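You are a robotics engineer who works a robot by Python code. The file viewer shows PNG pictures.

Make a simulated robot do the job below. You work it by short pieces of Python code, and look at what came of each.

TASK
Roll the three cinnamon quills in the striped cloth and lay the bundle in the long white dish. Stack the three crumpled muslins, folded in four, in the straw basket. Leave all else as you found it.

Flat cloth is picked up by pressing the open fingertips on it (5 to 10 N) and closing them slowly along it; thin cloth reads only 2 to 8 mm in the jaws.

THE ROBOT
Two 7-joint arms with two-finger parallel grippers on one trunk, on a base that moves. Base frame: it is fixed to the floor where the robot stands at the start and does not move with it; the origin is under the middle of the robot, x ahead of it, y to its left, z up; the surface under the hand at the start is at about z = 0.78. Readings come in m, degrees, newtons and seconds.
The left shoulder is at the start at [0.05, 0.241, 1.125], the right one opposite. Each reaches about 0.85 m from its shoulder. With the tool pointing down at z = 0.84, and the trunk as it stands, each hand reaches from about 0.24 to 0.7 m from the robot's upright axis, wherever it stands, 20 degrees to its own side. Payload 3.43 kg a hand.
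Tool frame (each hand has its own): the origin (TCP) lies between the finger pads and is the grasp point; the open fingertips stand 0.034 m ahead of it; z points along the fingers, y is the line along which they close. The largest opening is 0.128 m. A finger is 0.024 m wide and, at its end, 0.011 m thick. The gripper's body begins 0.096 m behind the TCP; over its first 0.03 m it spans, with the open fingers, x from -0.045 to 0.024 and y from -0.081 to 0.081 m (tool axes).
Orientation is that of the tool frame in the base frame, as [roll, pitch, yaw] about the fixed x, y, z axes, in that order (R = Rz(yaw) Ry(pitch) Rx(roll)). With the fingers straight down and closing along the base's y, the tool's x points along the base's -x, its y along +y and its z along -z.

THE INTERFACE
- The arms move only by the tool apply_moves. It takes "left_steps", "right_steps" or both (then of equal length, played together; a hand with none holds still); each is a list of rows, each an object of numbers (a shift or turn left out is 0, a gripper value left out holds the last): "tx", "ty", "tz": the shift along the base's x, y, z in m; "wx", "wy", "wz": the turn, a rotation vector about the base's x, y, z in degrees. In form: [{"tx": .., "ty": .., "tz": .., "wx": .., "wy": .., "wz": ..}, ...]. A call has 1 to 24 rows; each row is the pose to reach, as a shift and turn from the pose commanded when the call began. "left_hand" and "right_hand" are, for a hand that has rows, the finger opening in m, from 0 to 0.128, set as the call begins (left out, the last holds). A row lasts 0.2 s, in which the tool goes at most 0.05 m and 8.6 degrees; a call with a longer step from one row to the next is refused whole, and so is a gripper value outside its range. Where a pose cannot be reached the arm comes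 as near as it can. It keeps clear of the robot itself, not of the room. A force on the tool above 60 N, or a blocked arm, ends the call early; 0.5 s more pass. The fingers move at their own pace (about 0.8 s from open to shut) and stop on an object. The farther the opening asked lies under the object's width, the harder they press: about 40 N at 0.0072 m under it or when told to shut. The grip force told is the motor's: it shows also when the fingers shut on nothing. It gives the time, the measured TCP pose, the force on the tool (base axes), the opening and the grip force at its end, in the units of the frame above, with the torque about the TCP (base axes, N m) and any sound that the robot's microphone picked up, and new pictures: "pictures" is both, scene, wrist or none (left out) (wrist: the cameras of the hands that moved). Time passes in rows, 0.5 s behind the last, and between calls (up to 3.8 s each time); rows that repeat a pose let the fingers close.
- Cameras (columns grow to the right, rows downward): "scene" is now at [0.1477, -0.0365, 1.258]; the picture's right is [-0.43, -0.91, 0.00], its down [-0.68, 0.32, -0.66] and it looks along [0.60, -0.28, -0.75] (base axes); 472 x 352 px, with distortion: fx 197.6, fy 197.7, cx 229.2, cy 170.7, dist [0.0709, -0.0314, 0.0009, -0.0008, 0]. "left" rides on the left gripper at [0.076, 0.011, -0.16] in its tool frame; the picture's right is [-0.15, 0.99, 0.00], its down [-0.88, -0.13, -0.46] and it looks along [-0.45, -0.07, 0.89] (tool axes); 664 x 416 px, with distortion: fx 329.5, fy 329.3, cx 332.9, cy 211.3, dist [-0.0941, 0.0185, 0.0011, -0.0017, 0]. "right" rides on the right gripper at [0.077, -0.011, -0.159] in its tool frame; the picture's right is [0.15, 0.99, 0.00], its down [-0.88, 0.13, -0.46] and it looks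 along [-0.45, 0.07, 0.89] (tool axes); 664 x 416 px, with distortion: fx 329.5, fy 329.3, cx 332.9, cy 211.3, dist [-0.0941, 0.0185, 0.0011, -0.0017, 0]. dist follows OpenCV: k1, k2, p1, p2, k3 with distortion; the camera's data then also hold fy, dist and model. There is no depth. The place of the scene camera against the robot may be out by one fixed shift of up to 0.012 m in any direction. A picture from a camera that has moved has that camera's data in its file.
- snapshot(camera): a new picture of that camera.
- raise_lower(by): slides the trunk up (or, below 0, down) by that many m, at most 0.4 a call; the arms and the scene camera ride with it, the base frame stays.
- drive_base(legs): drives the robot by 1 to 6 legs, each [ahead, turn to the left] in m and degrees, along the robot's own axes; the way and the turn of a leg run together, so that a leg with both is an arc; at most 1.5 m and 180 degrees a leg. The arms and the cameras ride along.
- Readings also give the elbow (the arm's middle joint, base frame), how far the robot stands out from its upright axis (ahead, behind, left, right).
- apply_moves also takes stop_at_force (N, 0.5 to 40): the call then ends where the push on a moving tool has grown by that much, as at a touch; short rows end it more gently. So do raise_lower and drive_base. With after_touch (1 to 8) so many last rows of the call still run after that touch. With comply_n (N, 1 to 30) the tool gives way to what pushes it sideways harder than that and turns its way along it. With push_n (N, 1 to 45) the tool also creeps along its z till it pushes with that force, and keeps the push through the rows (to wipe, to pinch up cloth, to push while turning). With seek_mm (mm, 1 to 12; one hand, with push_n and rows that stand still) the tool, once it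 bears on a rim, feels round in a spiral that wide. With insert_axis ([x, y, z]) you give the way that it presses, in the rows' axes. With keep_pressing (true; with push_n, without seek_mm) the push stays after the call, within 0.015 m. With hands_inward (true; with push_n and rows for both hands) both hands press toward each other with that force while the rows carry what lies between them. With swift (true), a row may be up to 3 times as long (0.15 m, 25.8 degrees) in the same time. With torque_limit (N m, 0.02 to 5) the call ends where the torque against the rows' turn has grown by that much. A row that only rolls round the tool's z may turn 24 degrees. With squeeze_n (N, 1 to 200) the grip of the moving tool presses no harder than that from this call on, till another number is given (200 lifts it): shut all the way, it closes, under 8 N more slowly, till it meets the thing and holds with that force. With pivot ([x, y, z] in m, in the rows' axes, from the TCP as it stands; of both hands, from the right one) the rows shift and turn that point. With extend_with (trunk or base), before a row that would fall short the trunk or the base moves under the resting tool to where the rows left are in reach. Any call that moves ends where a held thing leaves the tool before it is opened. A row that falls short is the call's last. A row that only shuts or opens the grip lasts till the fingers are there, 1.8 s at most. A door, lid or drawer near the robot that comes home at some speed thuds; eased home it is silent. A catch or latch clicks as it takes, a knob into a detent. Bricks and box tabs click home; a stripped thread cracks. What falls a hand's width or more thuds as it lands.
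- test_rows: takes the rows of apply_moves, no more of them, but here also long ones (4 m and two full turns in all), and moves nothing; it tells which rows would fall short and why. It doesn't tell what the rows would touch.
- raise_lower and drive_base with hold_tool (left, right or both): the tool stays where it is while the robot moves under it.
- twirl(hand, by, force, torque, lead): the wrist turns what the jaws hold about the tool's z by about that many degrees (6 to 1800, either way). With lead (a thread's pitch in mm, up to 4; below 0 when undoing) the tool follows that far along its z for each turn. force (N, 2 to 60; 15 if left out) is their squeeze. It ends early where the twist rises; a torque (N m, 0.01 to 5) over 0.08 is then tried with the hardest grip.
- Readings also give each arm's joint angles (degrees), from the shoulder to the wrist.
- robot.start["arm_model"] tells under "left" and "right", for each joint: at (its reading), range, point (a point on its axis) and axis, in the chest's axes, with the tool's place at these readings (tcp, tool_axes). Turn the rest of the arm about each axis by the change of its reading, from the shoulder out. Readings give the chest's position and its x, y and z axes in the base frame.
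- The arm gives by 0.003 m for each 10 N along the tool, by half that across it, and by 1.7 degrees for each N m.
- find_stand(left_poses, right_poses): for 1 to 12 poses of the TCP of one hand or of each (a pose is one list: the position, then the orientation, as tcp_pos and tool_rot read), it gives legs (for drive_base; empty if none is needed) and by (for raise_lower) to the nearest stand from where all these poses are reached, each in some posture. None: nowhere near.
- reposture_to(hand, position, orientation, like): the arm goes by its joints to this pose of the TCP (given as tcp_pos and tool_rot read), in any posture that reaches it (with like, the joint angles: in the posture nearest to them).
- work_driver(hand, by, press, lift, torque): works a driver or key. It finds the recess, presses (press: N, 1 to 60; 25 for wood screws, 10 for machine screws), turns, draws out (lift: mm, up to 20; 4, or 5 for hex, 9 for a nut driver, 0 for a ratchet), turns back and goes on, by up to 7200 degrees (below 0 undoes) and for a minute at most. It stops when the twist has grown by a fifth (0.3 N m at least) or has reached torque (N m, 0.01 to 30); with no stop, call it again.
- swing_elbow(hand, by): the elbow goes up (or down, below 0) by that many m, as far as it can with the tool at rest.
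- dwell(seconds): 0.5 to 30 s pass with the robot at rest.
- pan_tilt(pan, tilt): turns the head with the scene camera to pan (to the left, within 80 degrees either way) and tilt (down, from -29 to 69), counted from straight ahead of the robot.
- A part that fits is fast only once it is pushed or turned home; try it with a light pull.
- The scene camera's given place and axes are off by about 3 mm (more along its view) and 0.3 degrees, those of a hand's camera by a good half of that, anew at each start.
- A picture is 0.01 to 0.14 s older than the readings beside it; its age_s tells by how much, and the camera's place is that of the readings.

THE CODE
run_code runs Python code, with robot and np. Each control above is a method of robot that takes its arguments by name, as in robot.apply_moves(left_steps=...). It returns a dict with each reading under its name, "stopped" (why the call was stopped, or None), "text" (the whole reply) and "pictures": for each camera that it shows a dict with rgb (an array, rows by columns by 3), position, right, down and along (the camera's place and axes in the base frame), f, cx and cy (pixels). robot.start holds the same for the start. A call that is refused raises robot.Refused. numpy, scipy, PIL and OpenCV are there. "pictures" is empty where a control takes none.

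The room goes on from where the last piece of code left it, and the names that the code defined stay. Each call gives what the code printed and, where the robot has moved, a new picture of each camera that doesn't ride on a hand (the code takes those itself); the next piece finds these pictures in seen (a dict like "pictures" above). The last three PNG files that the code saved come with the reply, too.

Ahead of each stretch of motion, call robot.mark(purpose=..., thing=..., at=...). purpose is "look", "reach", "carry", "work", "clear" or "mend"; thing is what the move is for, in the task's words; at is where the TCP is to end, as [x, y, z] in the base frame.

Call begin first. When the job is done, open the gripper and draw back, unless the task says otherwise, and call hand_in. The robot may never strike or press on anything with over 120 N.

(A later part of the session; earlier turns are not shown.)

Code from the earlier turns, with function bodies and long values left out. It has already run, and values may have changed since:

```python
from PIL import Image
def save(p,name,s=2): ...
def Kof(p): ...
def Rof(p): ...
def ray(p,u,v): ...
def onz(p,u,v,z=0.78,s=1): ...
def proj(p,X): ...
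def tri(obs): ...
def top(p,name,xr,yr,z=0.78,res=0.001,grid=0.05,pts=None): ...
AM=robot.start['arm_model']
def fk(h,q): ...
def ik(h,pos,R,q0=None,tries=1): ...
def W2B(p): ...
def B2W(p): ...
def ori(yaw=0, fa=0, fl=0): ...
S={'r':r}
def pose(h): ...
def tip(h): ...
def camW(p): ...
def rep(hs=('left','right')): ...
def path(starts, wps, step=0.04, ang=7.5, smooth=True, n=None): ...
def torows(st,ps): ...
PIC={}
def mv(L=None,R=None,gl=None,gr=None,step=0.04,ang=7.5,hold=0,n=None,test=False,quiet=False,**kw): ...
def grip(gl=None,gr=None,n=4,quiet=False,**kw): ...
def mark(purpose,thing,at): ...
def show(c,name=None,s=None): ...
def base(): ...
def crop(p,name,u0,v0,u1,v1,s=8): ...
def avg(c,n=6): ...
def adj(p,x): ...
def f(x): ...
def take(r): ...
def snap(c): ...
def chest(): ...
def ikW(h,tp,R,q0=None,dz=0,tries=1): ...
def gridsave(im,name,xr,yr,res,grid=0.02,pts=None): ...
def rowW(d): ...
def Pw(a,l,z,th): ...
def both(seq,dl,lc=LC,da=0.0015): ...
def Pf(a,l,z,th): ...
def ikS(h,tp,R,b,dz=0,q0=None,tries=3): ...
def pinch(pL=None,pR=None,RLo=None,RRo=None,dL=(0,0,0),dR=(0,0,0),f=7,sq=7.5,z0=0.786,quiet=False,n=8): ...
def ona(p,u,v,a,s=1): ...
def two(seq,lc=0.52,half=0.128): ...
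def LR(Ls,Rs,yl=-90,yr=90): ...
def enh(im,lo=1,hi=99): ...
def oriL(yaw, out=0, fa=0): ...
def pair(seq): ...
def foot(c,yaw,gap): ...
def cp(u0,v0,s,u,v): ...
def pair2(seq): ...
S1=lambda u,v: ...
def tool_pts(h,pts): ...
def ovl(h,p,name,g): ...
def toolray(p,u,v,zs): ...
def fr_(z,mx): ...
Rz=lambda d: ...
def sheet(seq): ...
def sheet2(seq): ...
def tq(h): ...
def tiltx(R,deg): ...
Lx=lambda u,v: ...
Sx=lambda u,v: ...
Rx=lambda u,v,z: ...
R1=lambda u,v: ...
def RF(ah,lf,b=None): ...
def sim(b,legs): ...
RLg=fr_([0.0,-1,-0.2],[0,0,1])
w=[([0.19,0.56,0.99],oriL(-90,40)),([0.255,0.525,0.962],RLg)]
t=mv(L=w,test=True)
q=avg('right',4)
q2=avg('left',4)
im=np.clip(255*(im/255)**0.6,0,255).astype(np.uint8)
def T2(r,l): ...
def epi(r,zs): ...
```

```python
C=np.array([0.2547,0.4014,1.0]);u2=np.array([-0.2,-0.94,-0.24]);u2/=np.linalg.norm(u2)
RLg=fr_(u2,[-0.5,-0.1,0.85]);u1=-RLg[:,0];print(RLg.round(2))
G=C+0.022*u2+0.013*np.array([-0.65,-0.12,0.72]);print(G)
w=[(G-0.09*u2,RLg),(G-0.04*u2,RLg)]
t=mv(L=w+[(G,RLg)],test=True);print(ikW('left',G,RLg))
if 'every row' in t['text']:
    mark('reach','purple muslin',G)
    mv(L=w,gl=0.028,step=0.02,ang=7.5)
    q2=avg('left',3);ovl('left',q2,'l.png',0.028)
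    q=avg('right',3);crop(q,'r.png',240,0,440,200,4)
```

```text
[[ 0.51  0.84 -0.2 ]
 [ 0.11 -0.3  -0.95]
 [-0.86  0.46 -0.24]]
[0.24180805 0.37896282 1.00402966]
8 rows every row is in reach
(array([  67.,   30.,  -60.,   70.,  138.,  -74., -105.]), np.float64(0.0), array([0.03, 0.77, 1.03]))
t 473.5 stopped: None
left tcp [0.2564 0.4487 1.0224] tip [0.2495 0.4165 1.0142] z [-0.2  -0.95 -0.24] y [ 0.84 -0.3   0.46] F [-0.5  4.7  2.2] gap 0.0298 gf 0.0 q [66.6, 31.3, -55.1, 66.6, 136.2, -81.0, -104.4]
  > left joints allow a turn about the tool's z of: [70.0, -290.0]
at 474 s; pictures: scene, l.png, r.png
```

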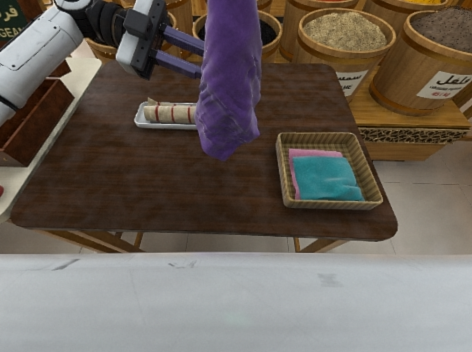

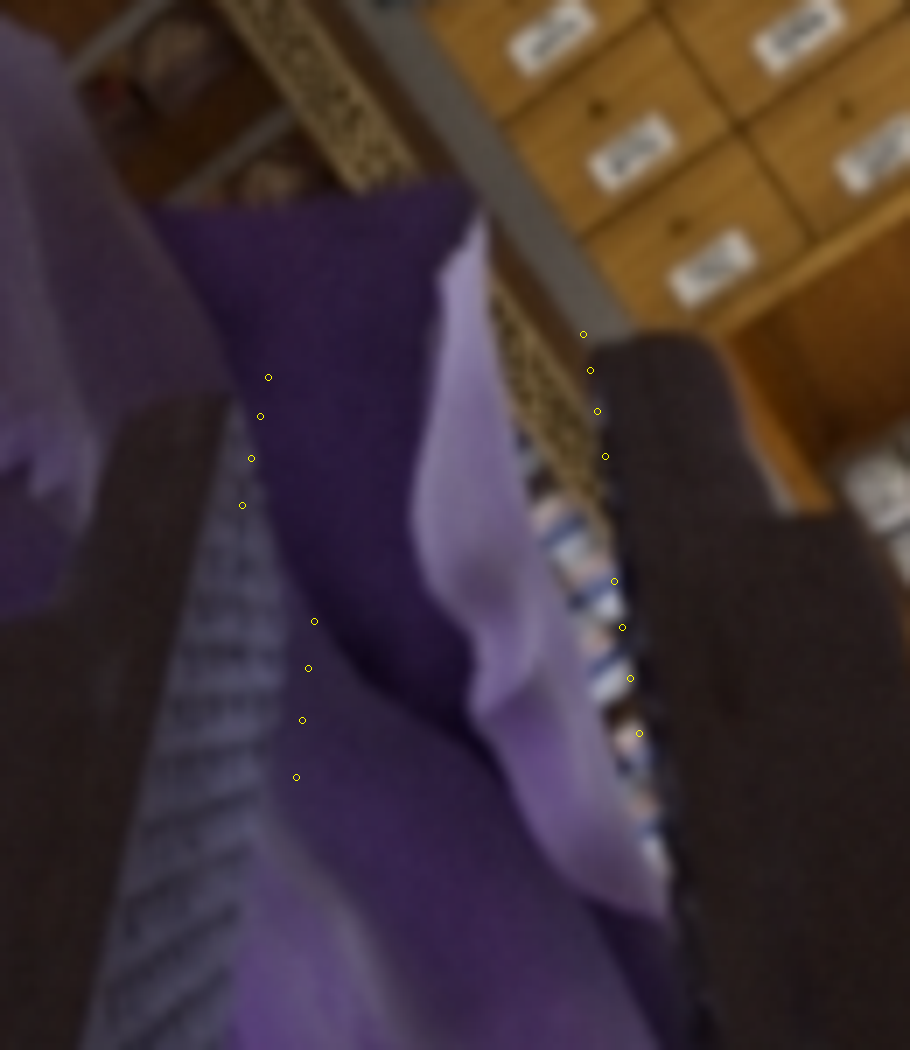

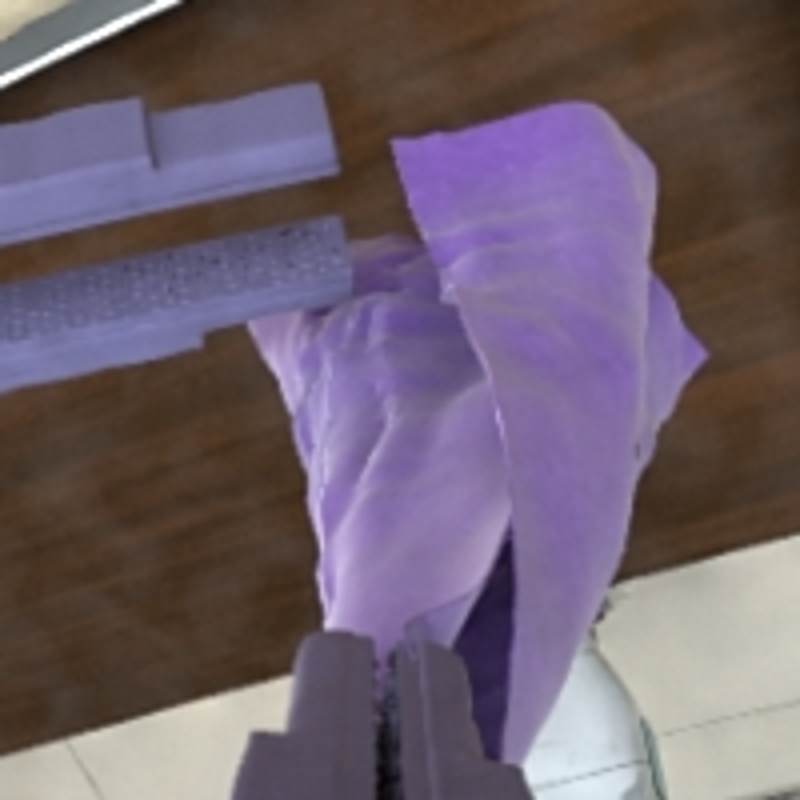

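```python
a=cp(240,0,4,393,139);b=cp(270,110,7,442,272)
X,e=tri([(q,a[0],a[1],1),(q2,b[0],b[1],1)]);print(X,e)
P,R_=pose('left');print('corner in tool',R_.T@(X-tip('left')))
loc=R_.T@(X-tip('left'))
G=tip('left')+R_@np.array([np.clip(loc[0]-0.012,-0.006,0.006),np.clip(loc[1],-0.004,0.004),np.clip(loc[2]+0.022,0.03,0.045)])
print(G)
mv(L=[(G,RLg)],step=0.014)
q2=avg('left',2);ovl('left',q2,'l.png',0.03)
q=avg('right',2);crop(q,'r.png',240,0,440,200,4)
```

```text
[0.25503044 0.40089239 0.99859767] [np.float64(0.00036808884434215346), np.float64(0.00036808884434208716)]
corner in tool [0.01444052 0.00211145 0.01740911]
[0.24442668 0.37872467 1.00351216]
t 474.7 stopped: None
left tcp [0.2511 0.4107 1.0108] tip [0.2442 0.3784 1.0026] z [-0.2  -0.95 -0.24] y [ 0.84 -0.3   0.46] F [0.8 4.3 0.9] gap 0.0298 gf 0.1 q [65.0, 28.2, -55.5, 69.0, 133.7, -76.4, -103.1]
  > left joints allow a turn about the tool's z of: [70.0, -290.0]
at 475 s; pictures: scene, l.png, r.png
```

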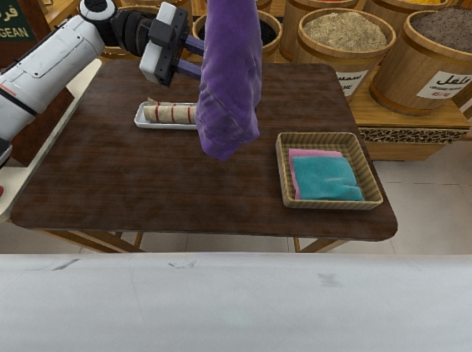

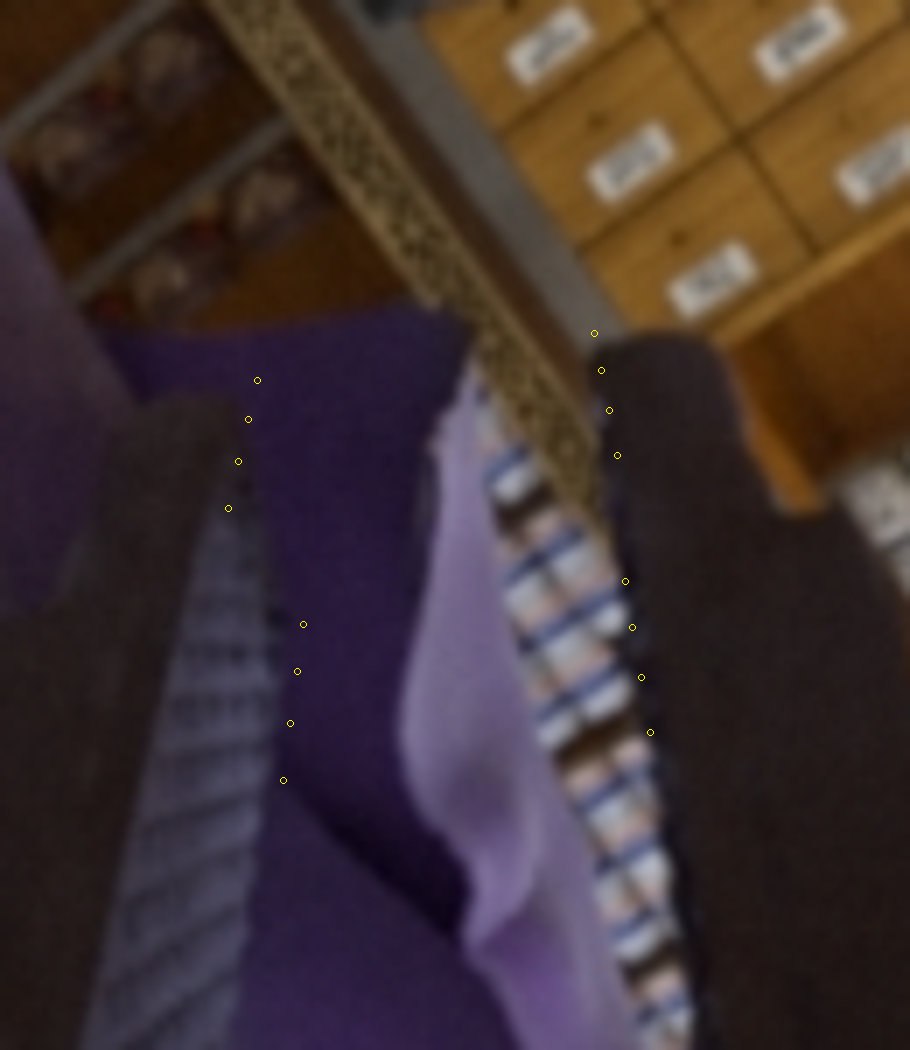

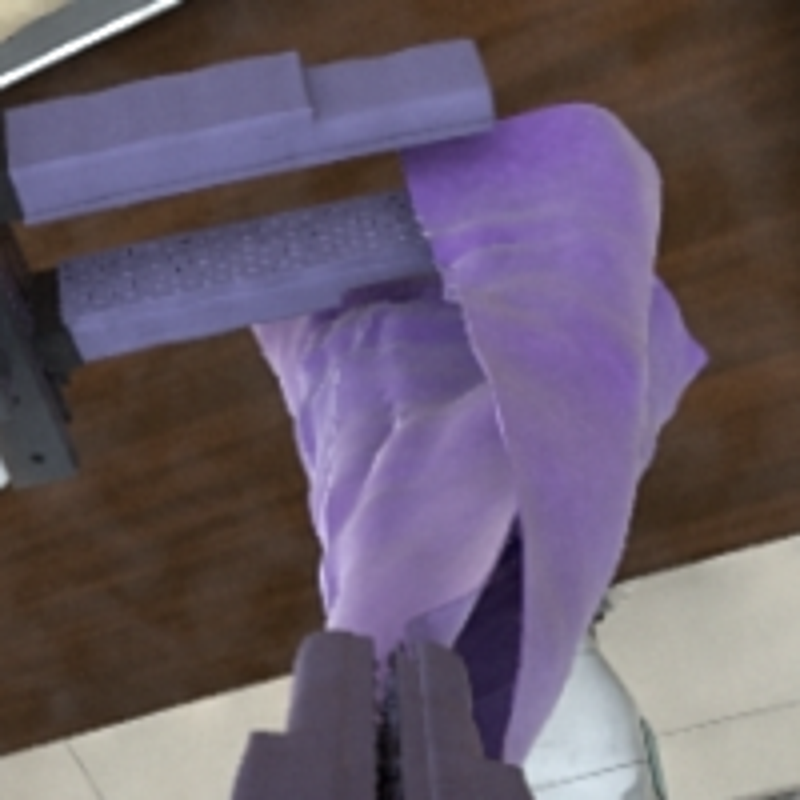

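```python
am=robot.start['arm_model']
for h in('left','right'):
    print(h,[ (j['range']) for j in (am[h]['joints'] if isinstance(am[h],dict) and 'joints' in am[h] else [])], list(am[h].keys()) if isinstance(am[h],dict) else type(am[h]))
print(chest())
q=avg('right',2);q2=avg('left',2);p=avg('scene',2)
b=cp(0,0,2,397,145)
print(tri([(p,221,160,1),(PIC['left'],0,0,1)]) if False else '')
```

```text
left [] ['at', 'range', 'point', 'axis', 'slides', 'tcp', 'tool_axes']
right [] ['at', 'range', 'point', 'axis', 'slides', 'tcp', 'tool_axes']
(array([-0.26439469,  0.38081734,  1.1288    ]), array([[ 0.99945639, -0.03419961,  0.        ],
       [ 0.03419961,  0.99945639,  0.        ],
       [ 0.        ,  0.        ,  1.        ]]))
at 475 s; pictures: none, as the robot has not moved
```

```python
print(AM['left']['range']);print(AM['right']['range'])
qr=np.array(S['r']['right_joint angles']);ql=np.array(S['r']['left_joint angles'])
Tr=tip('right');Rr=pose('right')[1];Gl=tip('left');Rl=pose('left')[1]
for pos in ([0.20,0.39,1.2],[0.24,0.33,1.17],[0.27,0.30,1.17],[0.27,0.36,1.16]):
  for th in (-110,-130,-150):
    R=ori(th,18,8)
    q0=qr.copy();q0[6]=165
    res=ikW('right',pos,R,q0=q0)
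    phi=th-151
    Gp=np.array(pos)+Rz(phi)@(Gl-Tr);Rp=Rz(phi)@Rl
    resl=ikW('left',Gp,Rp,q0=ql,tries=4)
    print(pos,th,res,'| L',Gp.round(2),Rp[:,2].round(2),resl)
```

```text
[[-66.0, 170.0], [-23.0, 147.0], [-147.0, 147.0], [2.0, 144.0], [-164.0, 164.0], [-115.0, 115.0], [-172.0, 172.0]]
[[-66.0, 170.0], [-23.0, 147.0], [-147.0, 147.0], [2.0, 144.0], [-164.0, 164.0], [-115.0, 115.0], [-172.0, 172.0]]
[0.2, 0.39, 1.2] -110 (array([ 150.,   11., -113.,   76.,  136.,  -83.,  169.]), np.float64(0.0), array([-0.04,  0.11,  1.39])) | L [0.21 0.43 1.  ] [ 0.97 -0.05 -0.24] (array([ 22.,   7., -56., 138., -36., -92.,  11.]), np.float64(0.0), array([-0.1 ,  0.65,  0.85]))
[0.2, 0.39, 1.2] -130 (array([ 162.,    2., -137.,   75.,  161.,  -75.,  169.]), np.float64(16.0), array([-0.1 ,  0.15,  1.42])) | L [0.23 0.43 1.  ] [ 0.89 -0.38 -0.24] (array([ -2., -17., -21., 141.,  -1., -70., -45.]), np.float64(2.9), array([-0.21,  0.52,  0.83]))
[0.2, 0.39, 1.2] -150 (array([ 158.,    2., -138.,   68.,  161.,  -80.,  169.]), np.float64(78.9), array([-0.08,  0.15,  1.41])) | L [0.24 0.41 1.  ] [ 0.71 -0.66 -0.24] (array([ 25.,  35., -31., 133.,  36., -51., -14.]), np.float64(0.0), array([-0.1,  0.8,  0.9]))
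[0.24, 0.33, 1.17] -110 (array([ 137.,   22., -103.,   80.,  121.,  -87.,  169.]), np.float64(0.0), array([-0.  ,  0.05,  1.34])) | L [0.25 0.37 0.97] [ 0.97 -0.05 -0.24] (array([ 15.,  -6., -52., 122., -44., -77.,   8.]), np.float64(0.0), array([-0.13,  0.58,  0.84]))
[0.24, 0.33, 1.17] -130 (array([ 160.,    8., -141.,   80.,  156.,  -69.,  169.]), np.float64(0.0), array([-0.08,  0.11,  1.41])) | L [0.27 0.37 0.97] [ 0.89 -0.38 -0.24] (array([ 15.,   3., -39., 127., -10., -63.,  -9.]), np.float64(0.0), array([-0.13,  0.63,  0.83]))
[0.24, 0.33, 1.17] -150 (array([ 157.,    9., -144.,   75.,  161.,  -73.,  169.]), np.float64(52.9), array([-0.07,  0.11,  1.41])) | L [0.28 0.35 0.97] [ 0.71 -0.66 -0.24] (array([ 25.,  19., -35., 121.,  29., -51., -22.]), np.float64(0.0), array([-0.09,  0.72,  0.87]))
[0.27, 0.3, 1.17] -110 (array([131.,  25., -97.,  76., 114., -92., 165.]), np.float64(0.0), array([0.02, 0.04, 1.32])) | L [0.28 0.34 0.97] [ 0.97 -0.05 -0.24] (array([ 15., -14., -49., 112., -46., -71.,   7.]), np.float64(0.0), array([-0.13,  0.54,  0.85]))
[0.27, 0.3, 1.17] -130 (array([ 153.,   14., -136.,   76.,  147.,  -73.,  169.]), np.float64(0.0), array([-0.05,  0.08,  1.39])) | L [0.3  0.34 0.97] [ 0.89 -0.38 -0.24] (array([ 17.,  -4., -38., 118., -12., -60., -12.]), np.float64(0.0), array([-0.12,  0.59,  0.84]))
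[0.27, 0.3, 1.17] -150 (array([ 152.,   11., -144.,   68.,  160.,  -76.,  169.]), np.float64(41.0), array([-0.05,  0.1 ,  1.39])) | L [0.31 0.32 0.97] [ 0.71 -0.66 -0.24] (array([ 27.,   9., -33., 112.,  27., -52., -28.]), np.float64(0.0), array([-0.07,  0.67,  0.86]))
[0.27, 0.36, 1.16] -110 (array([130.,  16., -98.,  71., 115., -89., 168.]), np.float64(0.0), array([0.03, 0.08, 1.32])) | L [0.28 0.4  0.96] [ 0.97 -0.05 -0.24] (array([ 19.,   1., -49., 121., -36., -75.,  12.]), np.float64(0.0), array([-0.11,  0.62,  0.84]))
[0.27, 0.36, 1.16] -130 (array([ 153.,    3., -140.,   71.,  156.,  -70.,  169.]), np.float64(0.0), array([-0.05,  0.14,  1.4 ])) | L [0.3  0.4  0.96] [ 0.89 -0.38 -0.24] (array([ 15.,   5., -32., 124.,  -2., -59., -14.]), np.float64(0.0), array([-0.13,  0.64,  0.83]))
[0.27, 0.36, 1.16] -150 (array([ 125.,  -17., -144.,    5.,  158., -112.,  169.]), np.float64(65.8), array([0.04, 0.25, 1.29])) | L [0.31 0.38 0.96] [ 0.71 -0.66 -0.24] (array([ 30.,  27., -37., 115.,  36., -43., -21.]), np.float64(0.0), array([-0.07,  0.76,  0.89]))
at 475 s; pictures: none, as the robot has not moved
```

```python
def lean(yaw,fa,fl): return ori(yaw,fa,fl)
wR=[([0.205,0.395,1.205],ori(140,-6,12)),([0.21,0.39,1.2],ori(90,0,14)),([0.215,0.385,1.195],ori(30,6,16)),([0.22,0.385,1.19],ori(-30,10,25)),([0.22,0.385,1.19],ori(-90,10,45))]
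PL=Gl-0.075*Rl[:,2]
wL=[(PL,Rl),([0.262,0.52,1.02],Rl)]+[([0.262,0.53,1.02],Rl)]*3
t=mv(L=wL,R=wR,test=True,step=0.03,ang=8.2)
q0=qr
for P_,R_ in wR:
    r_=ikW('right',P_,R_,q0=q0);print(r_);q0=r_[0]
```

```text
33 rows right hand would fall short: row 13, 14, 15, 16, 17 (row 13: joint 6, 7 at its end (1 is at the shoulder); short by 0.002 m and 86.0 degrees; another posture of the arm reaches the last pose; with extend_with the robot looks for a place from which the rows are in reach)
(array([ 129.,    1.,  -96.,   39.,  134., -112.,  -89.]), np.float64(0.0), array([0.04, 0.16, 1.32]))
(array([ 135.,    8., -104.,   53.,  140., -100.,  -38.]), np.float64(0.0), array([0.02, 0.13, 1.34]))
(array([ 143.,   12., -116.,   65.,  147.,  -87.,   19.]), np.float64(0.0), array([-0.01,  0.1 ,  1.37]))
(array([ 151.,   16., -129.,   77.,  160.,  -71.,   72.]), np.float64(0.0), array([-0.05,  0.07,  1.39]))
(array([ 146.,   33., -124.,   90.,  161.,  -55.,  128.]), np.float64(0.0), array([-0.04, -0.01,  1.34]))
at 475 s; pictures: scene
```

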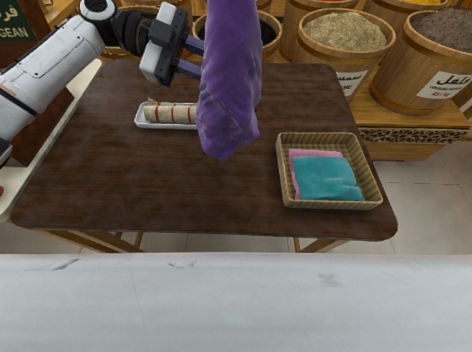

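```python
_torows=torows
def torows(st,ps):
    rows=_torows(st,ps);prev=np.zeros(3)
    for r in rows:
        w=np.array([r['wx'],r['wy'],r['wz']]);n=np.linalg.norm(w)
        if n>1e-6:
            w2=w/n*(n-360)
            if np.linalg.norm(w2-prev)<np.linalg.norm(w-prev): w=w2
        r['wx'],r['wy'],r['wz']=map(float,w);prev=w
    return rows
t=mv(L=wL,R=wR,test=True,step=0.03,ang=8.2)
```

```text
33 rows every row is in reach
at 475 s; pictures: scene
```

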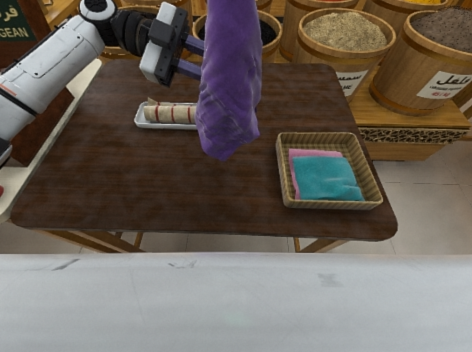

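```python
mark('mend','purple muslin',wR[-1][0])
mv(L=wL[:3],R=wR[:3],step=0.03,ang=8.0,quiet=True)
mv(R=wR[3:],step=0.03,ang=8.0);rep()
```

```text
t 483.0 stopped: None
right tcp [0.2147 0.3608 1.2143] tip [0.2201 0.3848 1.1909] z [ 0.16  0.71 -0.69] y [ 0.99 -0.07  0.16] F [-2.7 -0.4 -1.9] gap 0.0018 gf 19.9 q [133.2, 38.2, -105.0, 90.3, 143.3, -60.2, 140.3]
  > right joints allow a turn about the tool's z of: [40.0, -330.0]
t 483.0 stopped: None
left tcp [0.269  0.5626 1.0288] tip [0.2621 0.5304 1.0206] z [-0.2  -0.95 -0.24] y [ 0.84 -0.3   0.46] F [-1.2  3.9  0. ] gap 0.0298 gf 0.0 q [69.0, 35.9, -51.1, 52.1, 137.3, -97.9, -111.0]
right tcp [0.2147 0.3608 1.2143] tip [0.2201 0.3848 1.1909] z [ 0.16  0.71 -0.69] y [ 0.99 -0.07  0.16] F [-2.7 -0.4 -1.9] gap 0.0018 gf 19.9 q [133.2, 38.2, -105.0, 90.3, 143.3, -60.2, 140.3]
  > right joints allow a turn about the tool's z of: [40.0, -330.0]
at 483 s; pictures: scene
```

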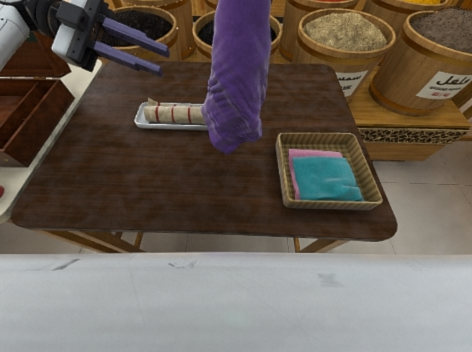

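```python
p=avg('scene',3);q=avg('right',3);q2=avg('left',3)
crop(p,'s.png',130,0,330,200,4);save(q,'r.png',2)
im=q2['rgb'].astype(float);im=np.clip(255*(im/255)**0.7,0,255).astype(np.uint8)
Image.fromarray(im).resize((1328,832),Image.BICUBIC).save('l.png')
```

```text
at 486 s; pictures: s.png, r.png, l.png
```

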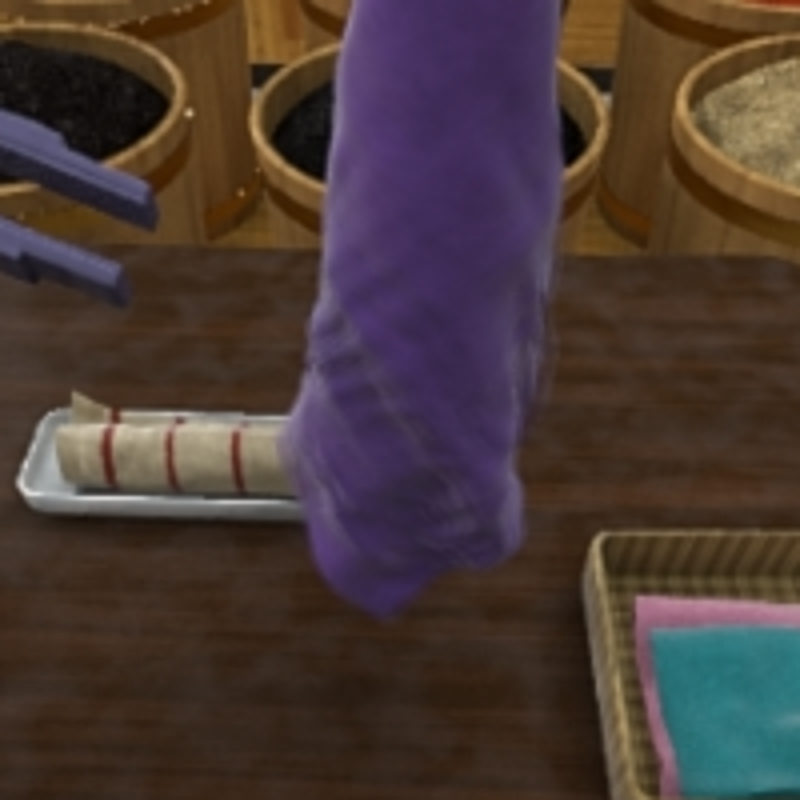

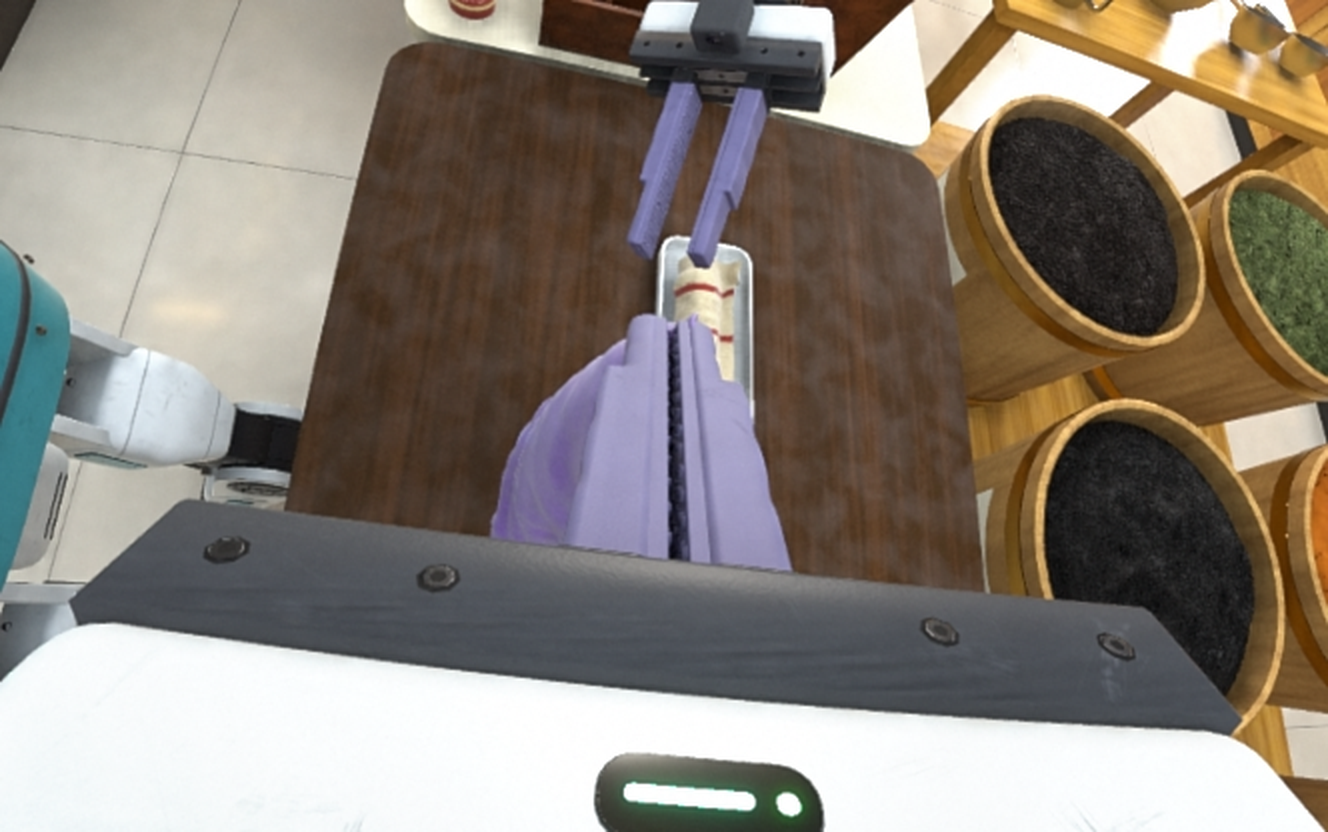

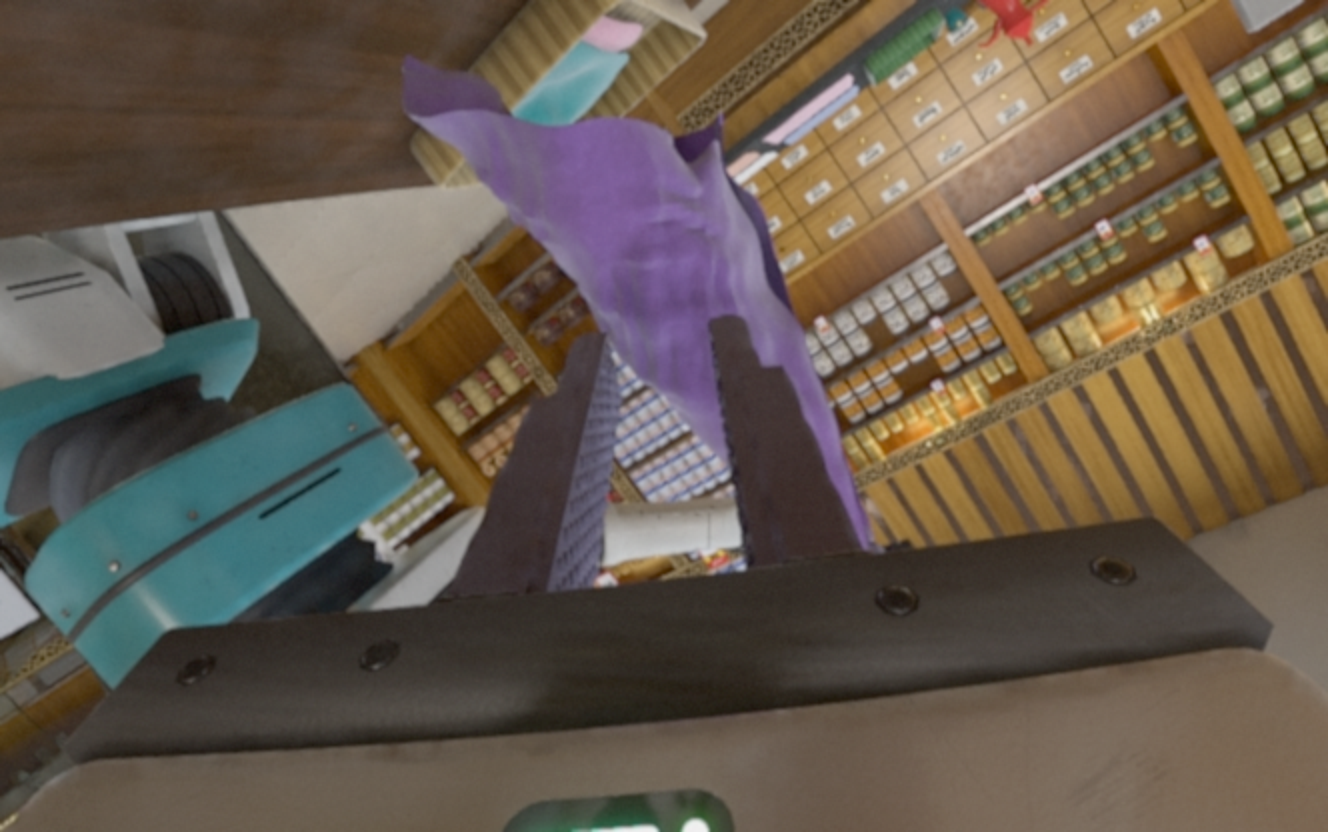

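```python
q2=avg('left',4);p=avg('scene',4)
def gcrop(q,name,u0,v0,u1,v1,s,g=0.6):
    im=np.clip(255*(q['rgb'].astype(float)/255)**g,0,255).astype(np.uint8)
    Image.fromarray(im[v0:v1,u0:u1]).resize(((u1-u0)*s,(v1-v0)*s),Image.BICUBIC).save(name)
gcrop(q2,'l.png',290,30,460,290,4)
gcrop(p,'s.png',190,0,290,165,6)
for z in (0.92,0.94,0.96,0.98,1.0):
    print(z,[((proj(q2,np.array([a,l,z])).ravel()+.5-[290,30])*4).round(0) for a,l in((0.26,0.39),(0.26,0.35),(0.23,0.44))])
```

```text
0.92 [array([106., 105.]), array([158., 112.]), array([-72., 186.])]
0.94 [array([154., 173.]), array([201., 173.]), array([-19., 260.])]
0.96 [array([201., 240.]), array([243., 233.]), array([ 34., 334.])]
0.98 [array([247., 307.]), array([284., 294.]), array([ 86., 407.])]
1.0 [array([293., 373.]), array([326., 354.]), array([138., 480.])]
at 486 s; pictures: l.png, s.png
```

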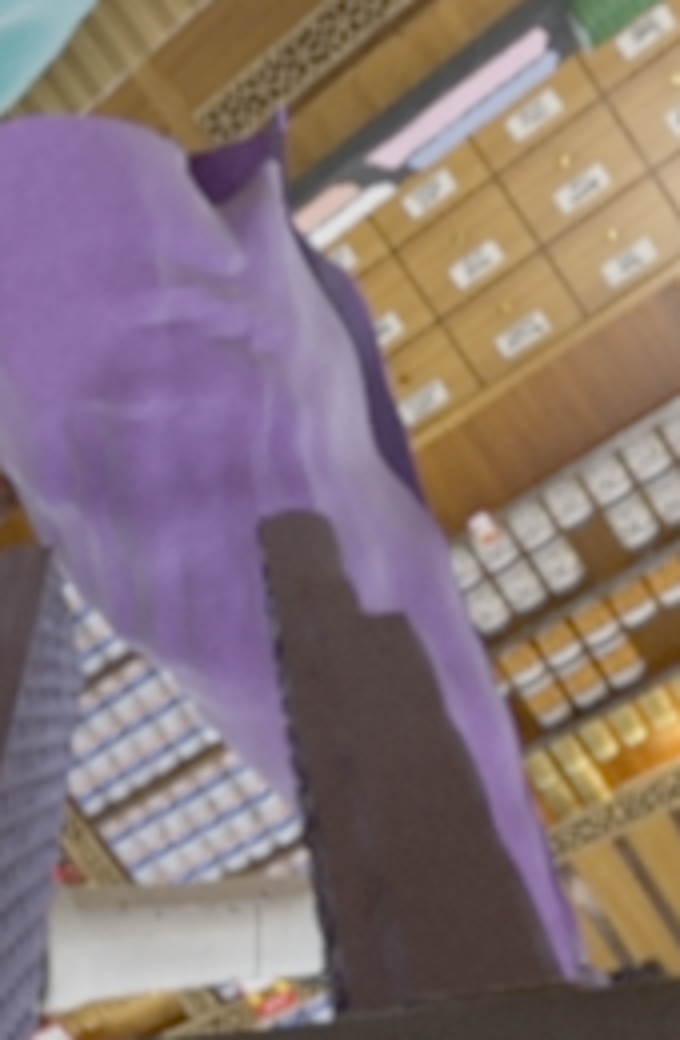

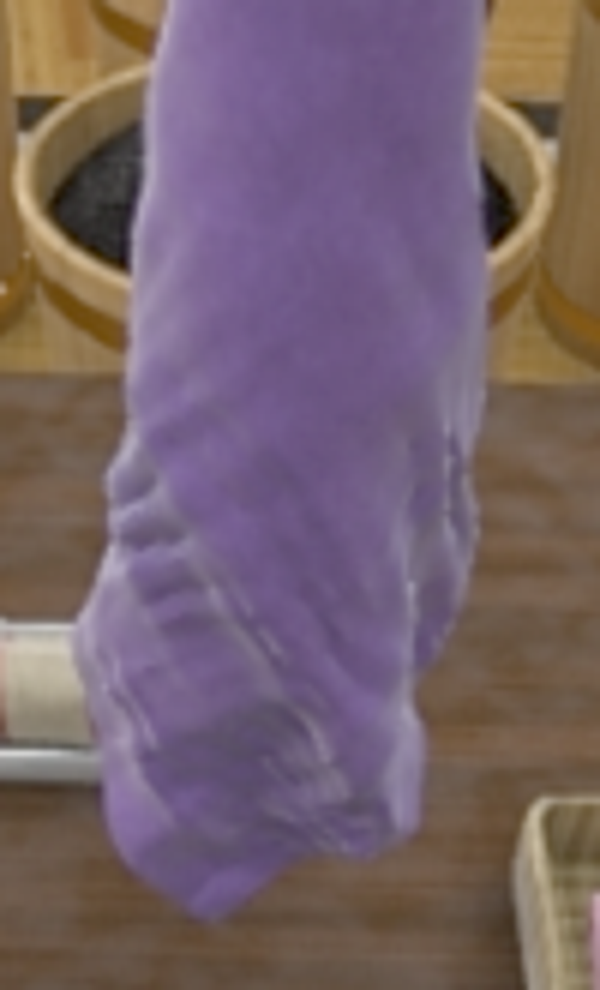

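```python
qa=q2
RL2=fr_([-0.42,-0.88,-0.2],[-0.15,0,1])
w=[([0.305,0.49,0.985],RL2)]
t=mv(L=w,test=True)
if 'every row' in t['text']:
    mark('reach','purple muslin',[0.26,0.37,0.96])
    mv(L=w,step=0.025)
    q2=avg('left',4);gcrop(q2,'l.png',180,0,460,290,4)
```

```text
4 rows left hand would fall short: row 3, 4 (row 3: joint 6 at its end (1 is at the shoulder); short by 0.025 m and 7.0 degrees; no clear posture reaches the last pose from here; it does with the base 0.1 m ahead and 0.0 to the left; it does with the tool turned by [-15.0, -12.0, 23.0] degrees about the base axes; with extend_with the robot looks for a place from which the rows are in reach)
at 486 s; pictures: scene
```

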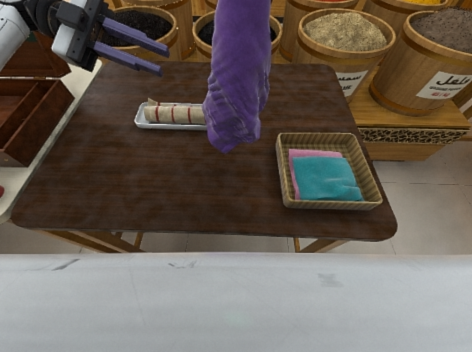

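```python
wR=[([0.205,0.385,1.195],ori(-62,0,39))]
wL=[([0.255,0.525,0.985],fr_([-0.08,-0.97,-0.2],[-0.1,0,1]))]
t=mv(L=wL,R=wR,test=True)
if 'every row' in t['text']:
    mark('reach','purple muslin',[0.24,0.42,0.96])
    mv(L=wL,R=wR,step=0.02,ang=5)
```

```text
5 rows every row is in reach
t 488.2 stopped: None
left tcp [0.2575 0.5583 0.9919] tip [0.255  0.5251 0.9851] z [-0.07 -0.98 -0.2 ] y [ 0.99 -0.09  0.1 ] F [-0.8  3.6  0. ] gap 0.0298 gf 0.1 q [60.2, 44.3, -53.4, 66.3, 142.8, -83.1, -89.8]
right tcp [0.2053 0.3637 1.2215] tip [0.2052 0.3851 1.1951] z [-0.    0.63 -0.78] y [0.88 0.37 0.3 ] F [-2.  -1.8 -1.6] gap 0.0018 gf 20.4 q [128.1, 31.0, -97.4, 77.6, 143.6, -77.6, 114.6]
  > left joints allow a turn about the tool's z of: [90.0, -270.0]
  > right joints allow a turn about the tool's z of: [70.0, -300.0]
at 489 s; pictures: scene
```

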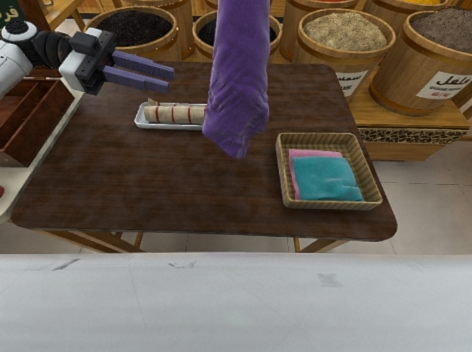

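```python
q2=avg('left',3);p=avg('scene',3);q=avg('right',2)
gcrop(q2,'l.png',180,30,440,290,4)
gcrop(p,'s.png',180,0,290,165,6)
save(q,'r.png',1)
```

```text
at 489 s; pictures: l.png, s.png, r.png
```

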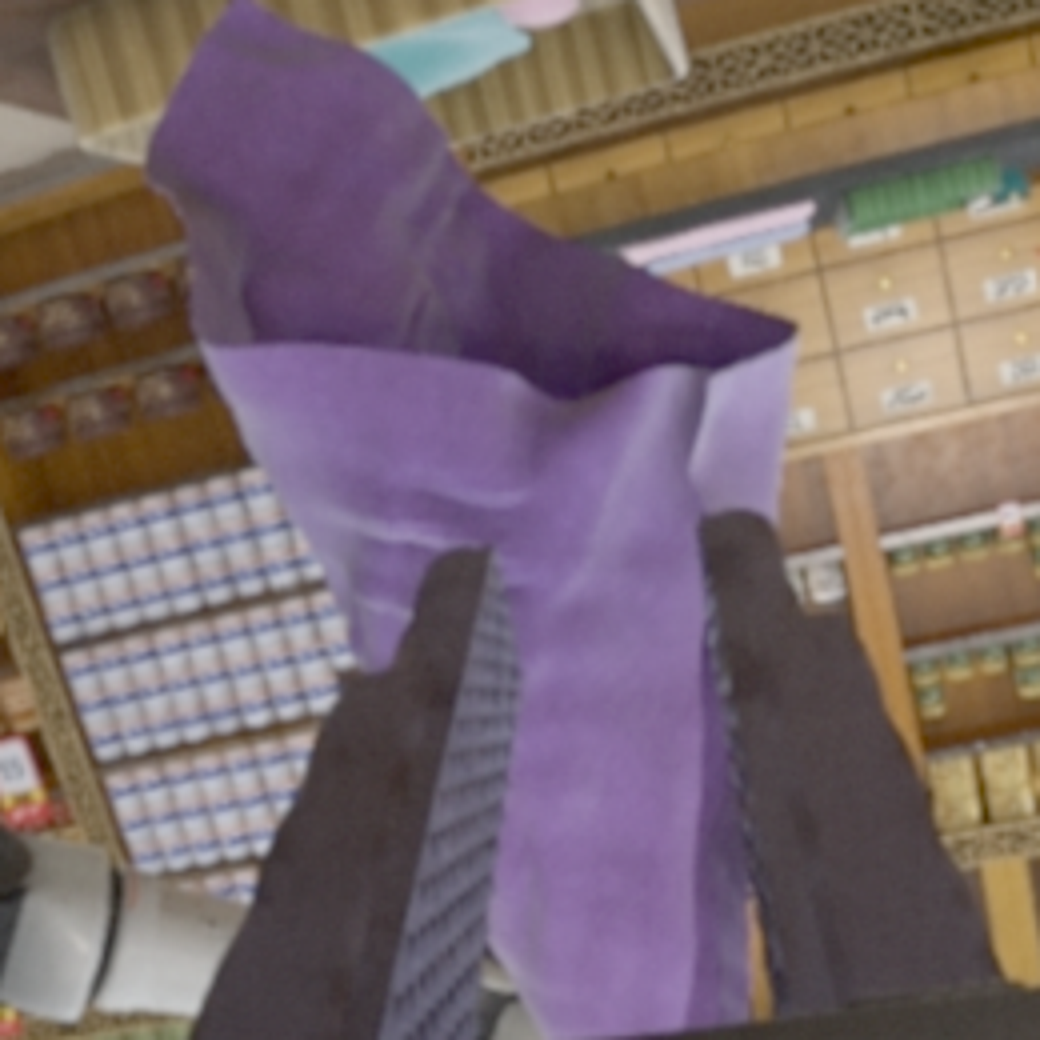

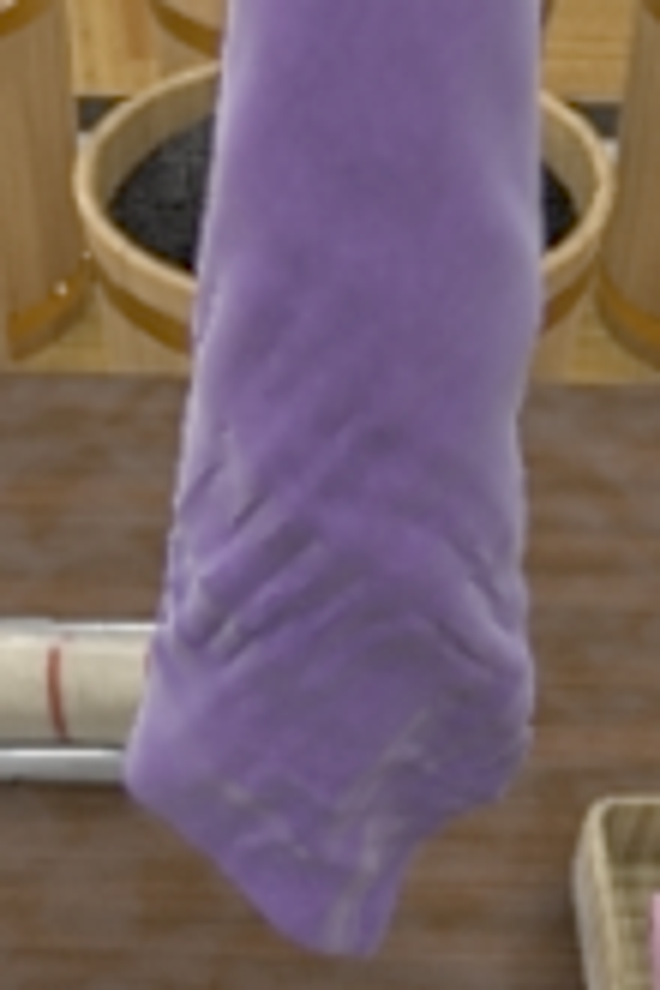

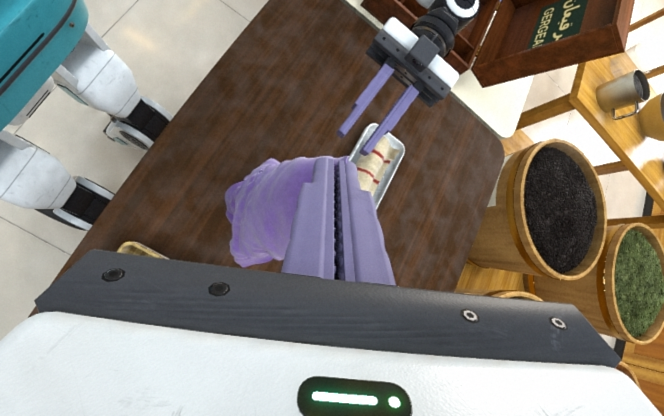

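```python
q2=avg('left',8)
gcrop(q2,'l.png',300,90,400,190,9,0.55)
gcrop(q2,'l2.png',290,150,400,300,6,0.55)
q=avg('right',4);gcrop(q,'r.png',210,130,400,290,5,1.0)
```

```text
at 489 s; pictures: l.png, l2.png, r.png
```

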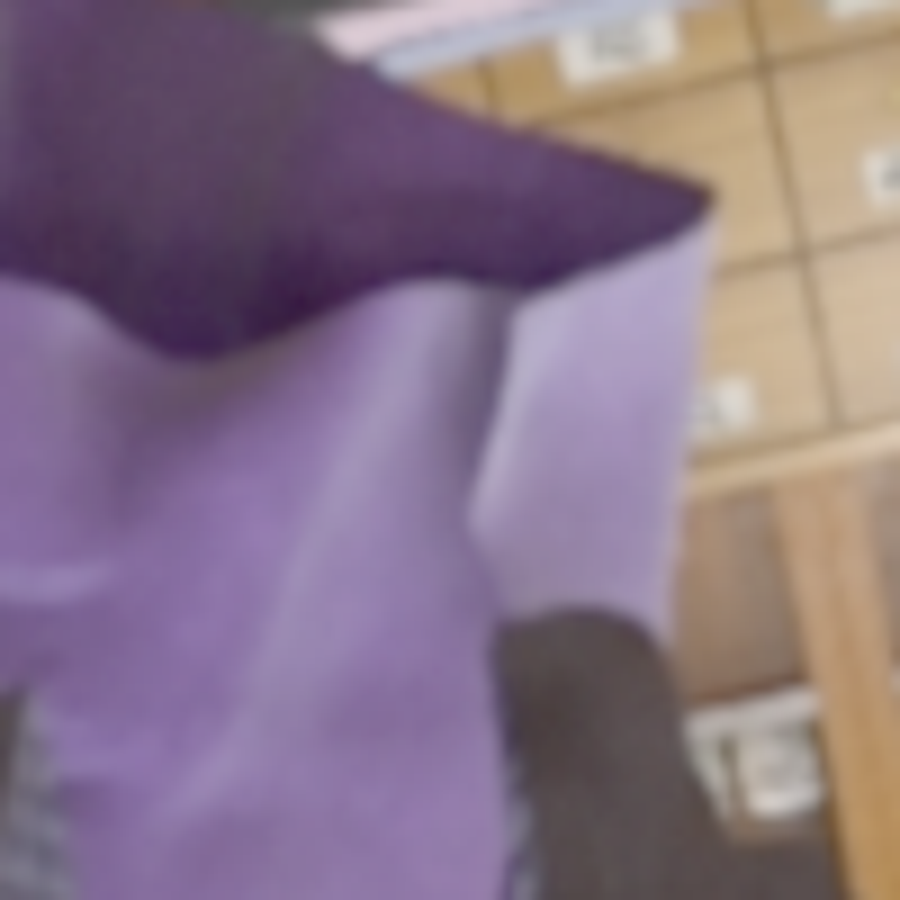

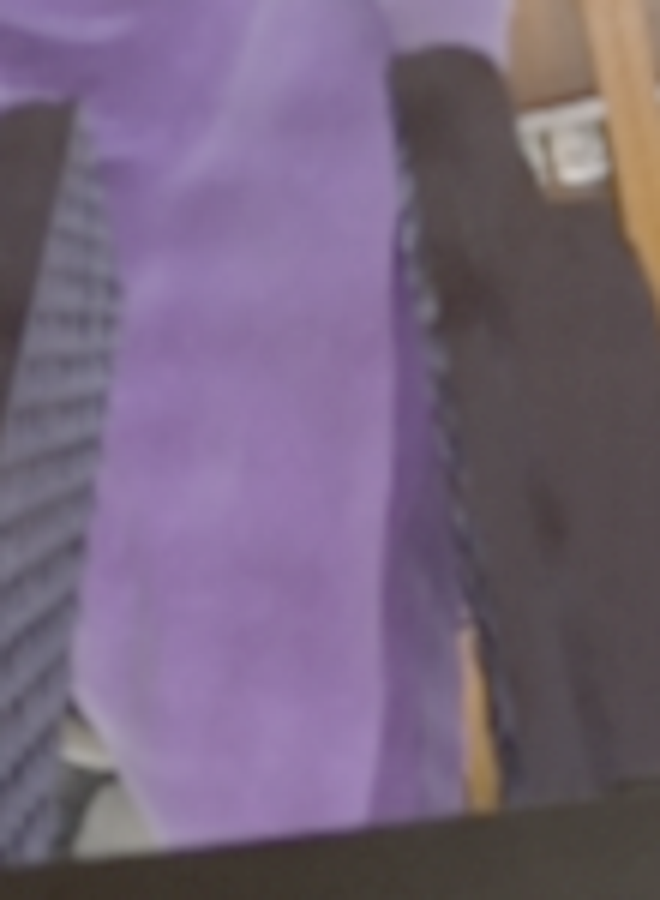

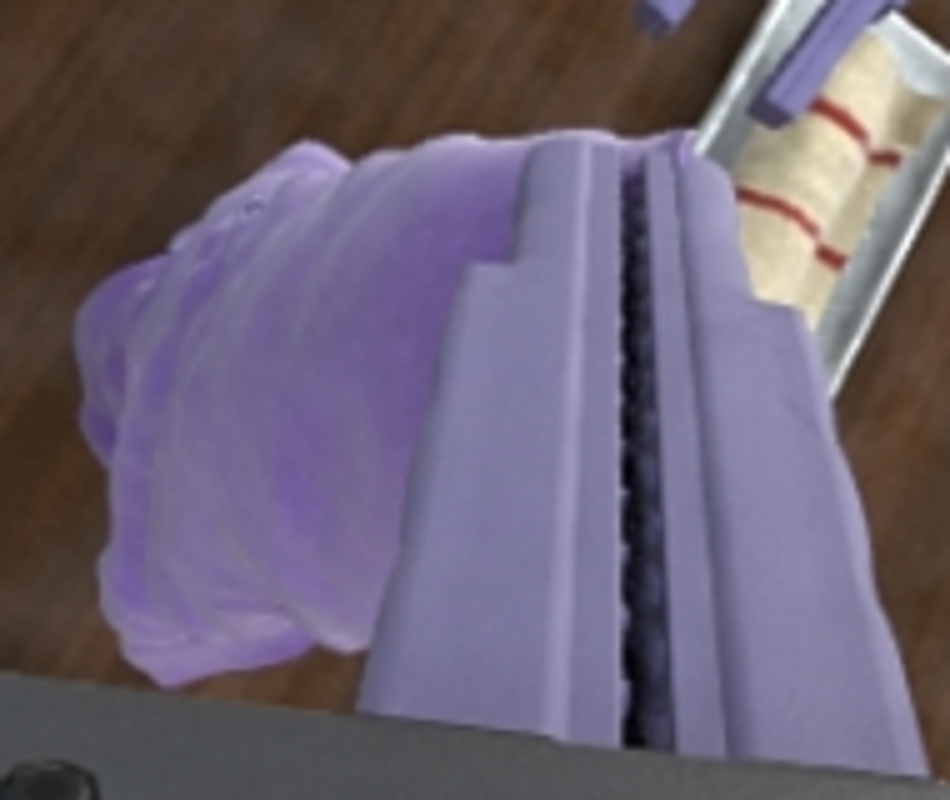

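```python
wR=[([0.22,0.375,1.19],ori(-88,7,26)),([0.23,0.365,1.185],ori(-110,12,11))]
t=mv(R=wR,test=True)
if 'every row' in t['text']:
    mark('work','purple muslin',wR[-1][0])
    mv(R=wR,step=0.02,ang=6)
```

```text
9 rows every row is in reach
t 491.6 stopped: None
right tcp [0.2225 0.3591 1.2172] tip [0.2294 0.3654 1.1845] z [ 0.2   0.18 -0.96] y [ 0.93 -0.35  0.13] F [-1.6  0.3 -1.4] gap 0.0018 gf 19.6 q [143.7, 13.1, -115.0, 69.4, 138.6, -85.6, 161.5]
  > right joints allow a turn about the tool's z of: [20.0, -340.0]
at 492 s; pictures: scene
```

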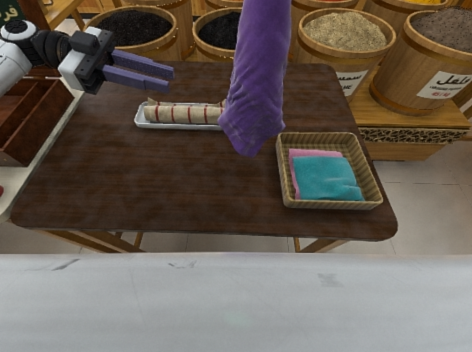

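```python
q2=avg('left',3);p=avg('scene',3);q=avg('right',3)
gcrop(q2,'l.png',180,30,440,290,4)
gcrop(p,'s.png',180,0,290,165,6)
gcrop(q,'r.png',200,40,460,290,4,1.0)
```

```text
at 492 s; pictures: l.png, s.png, r.png
```

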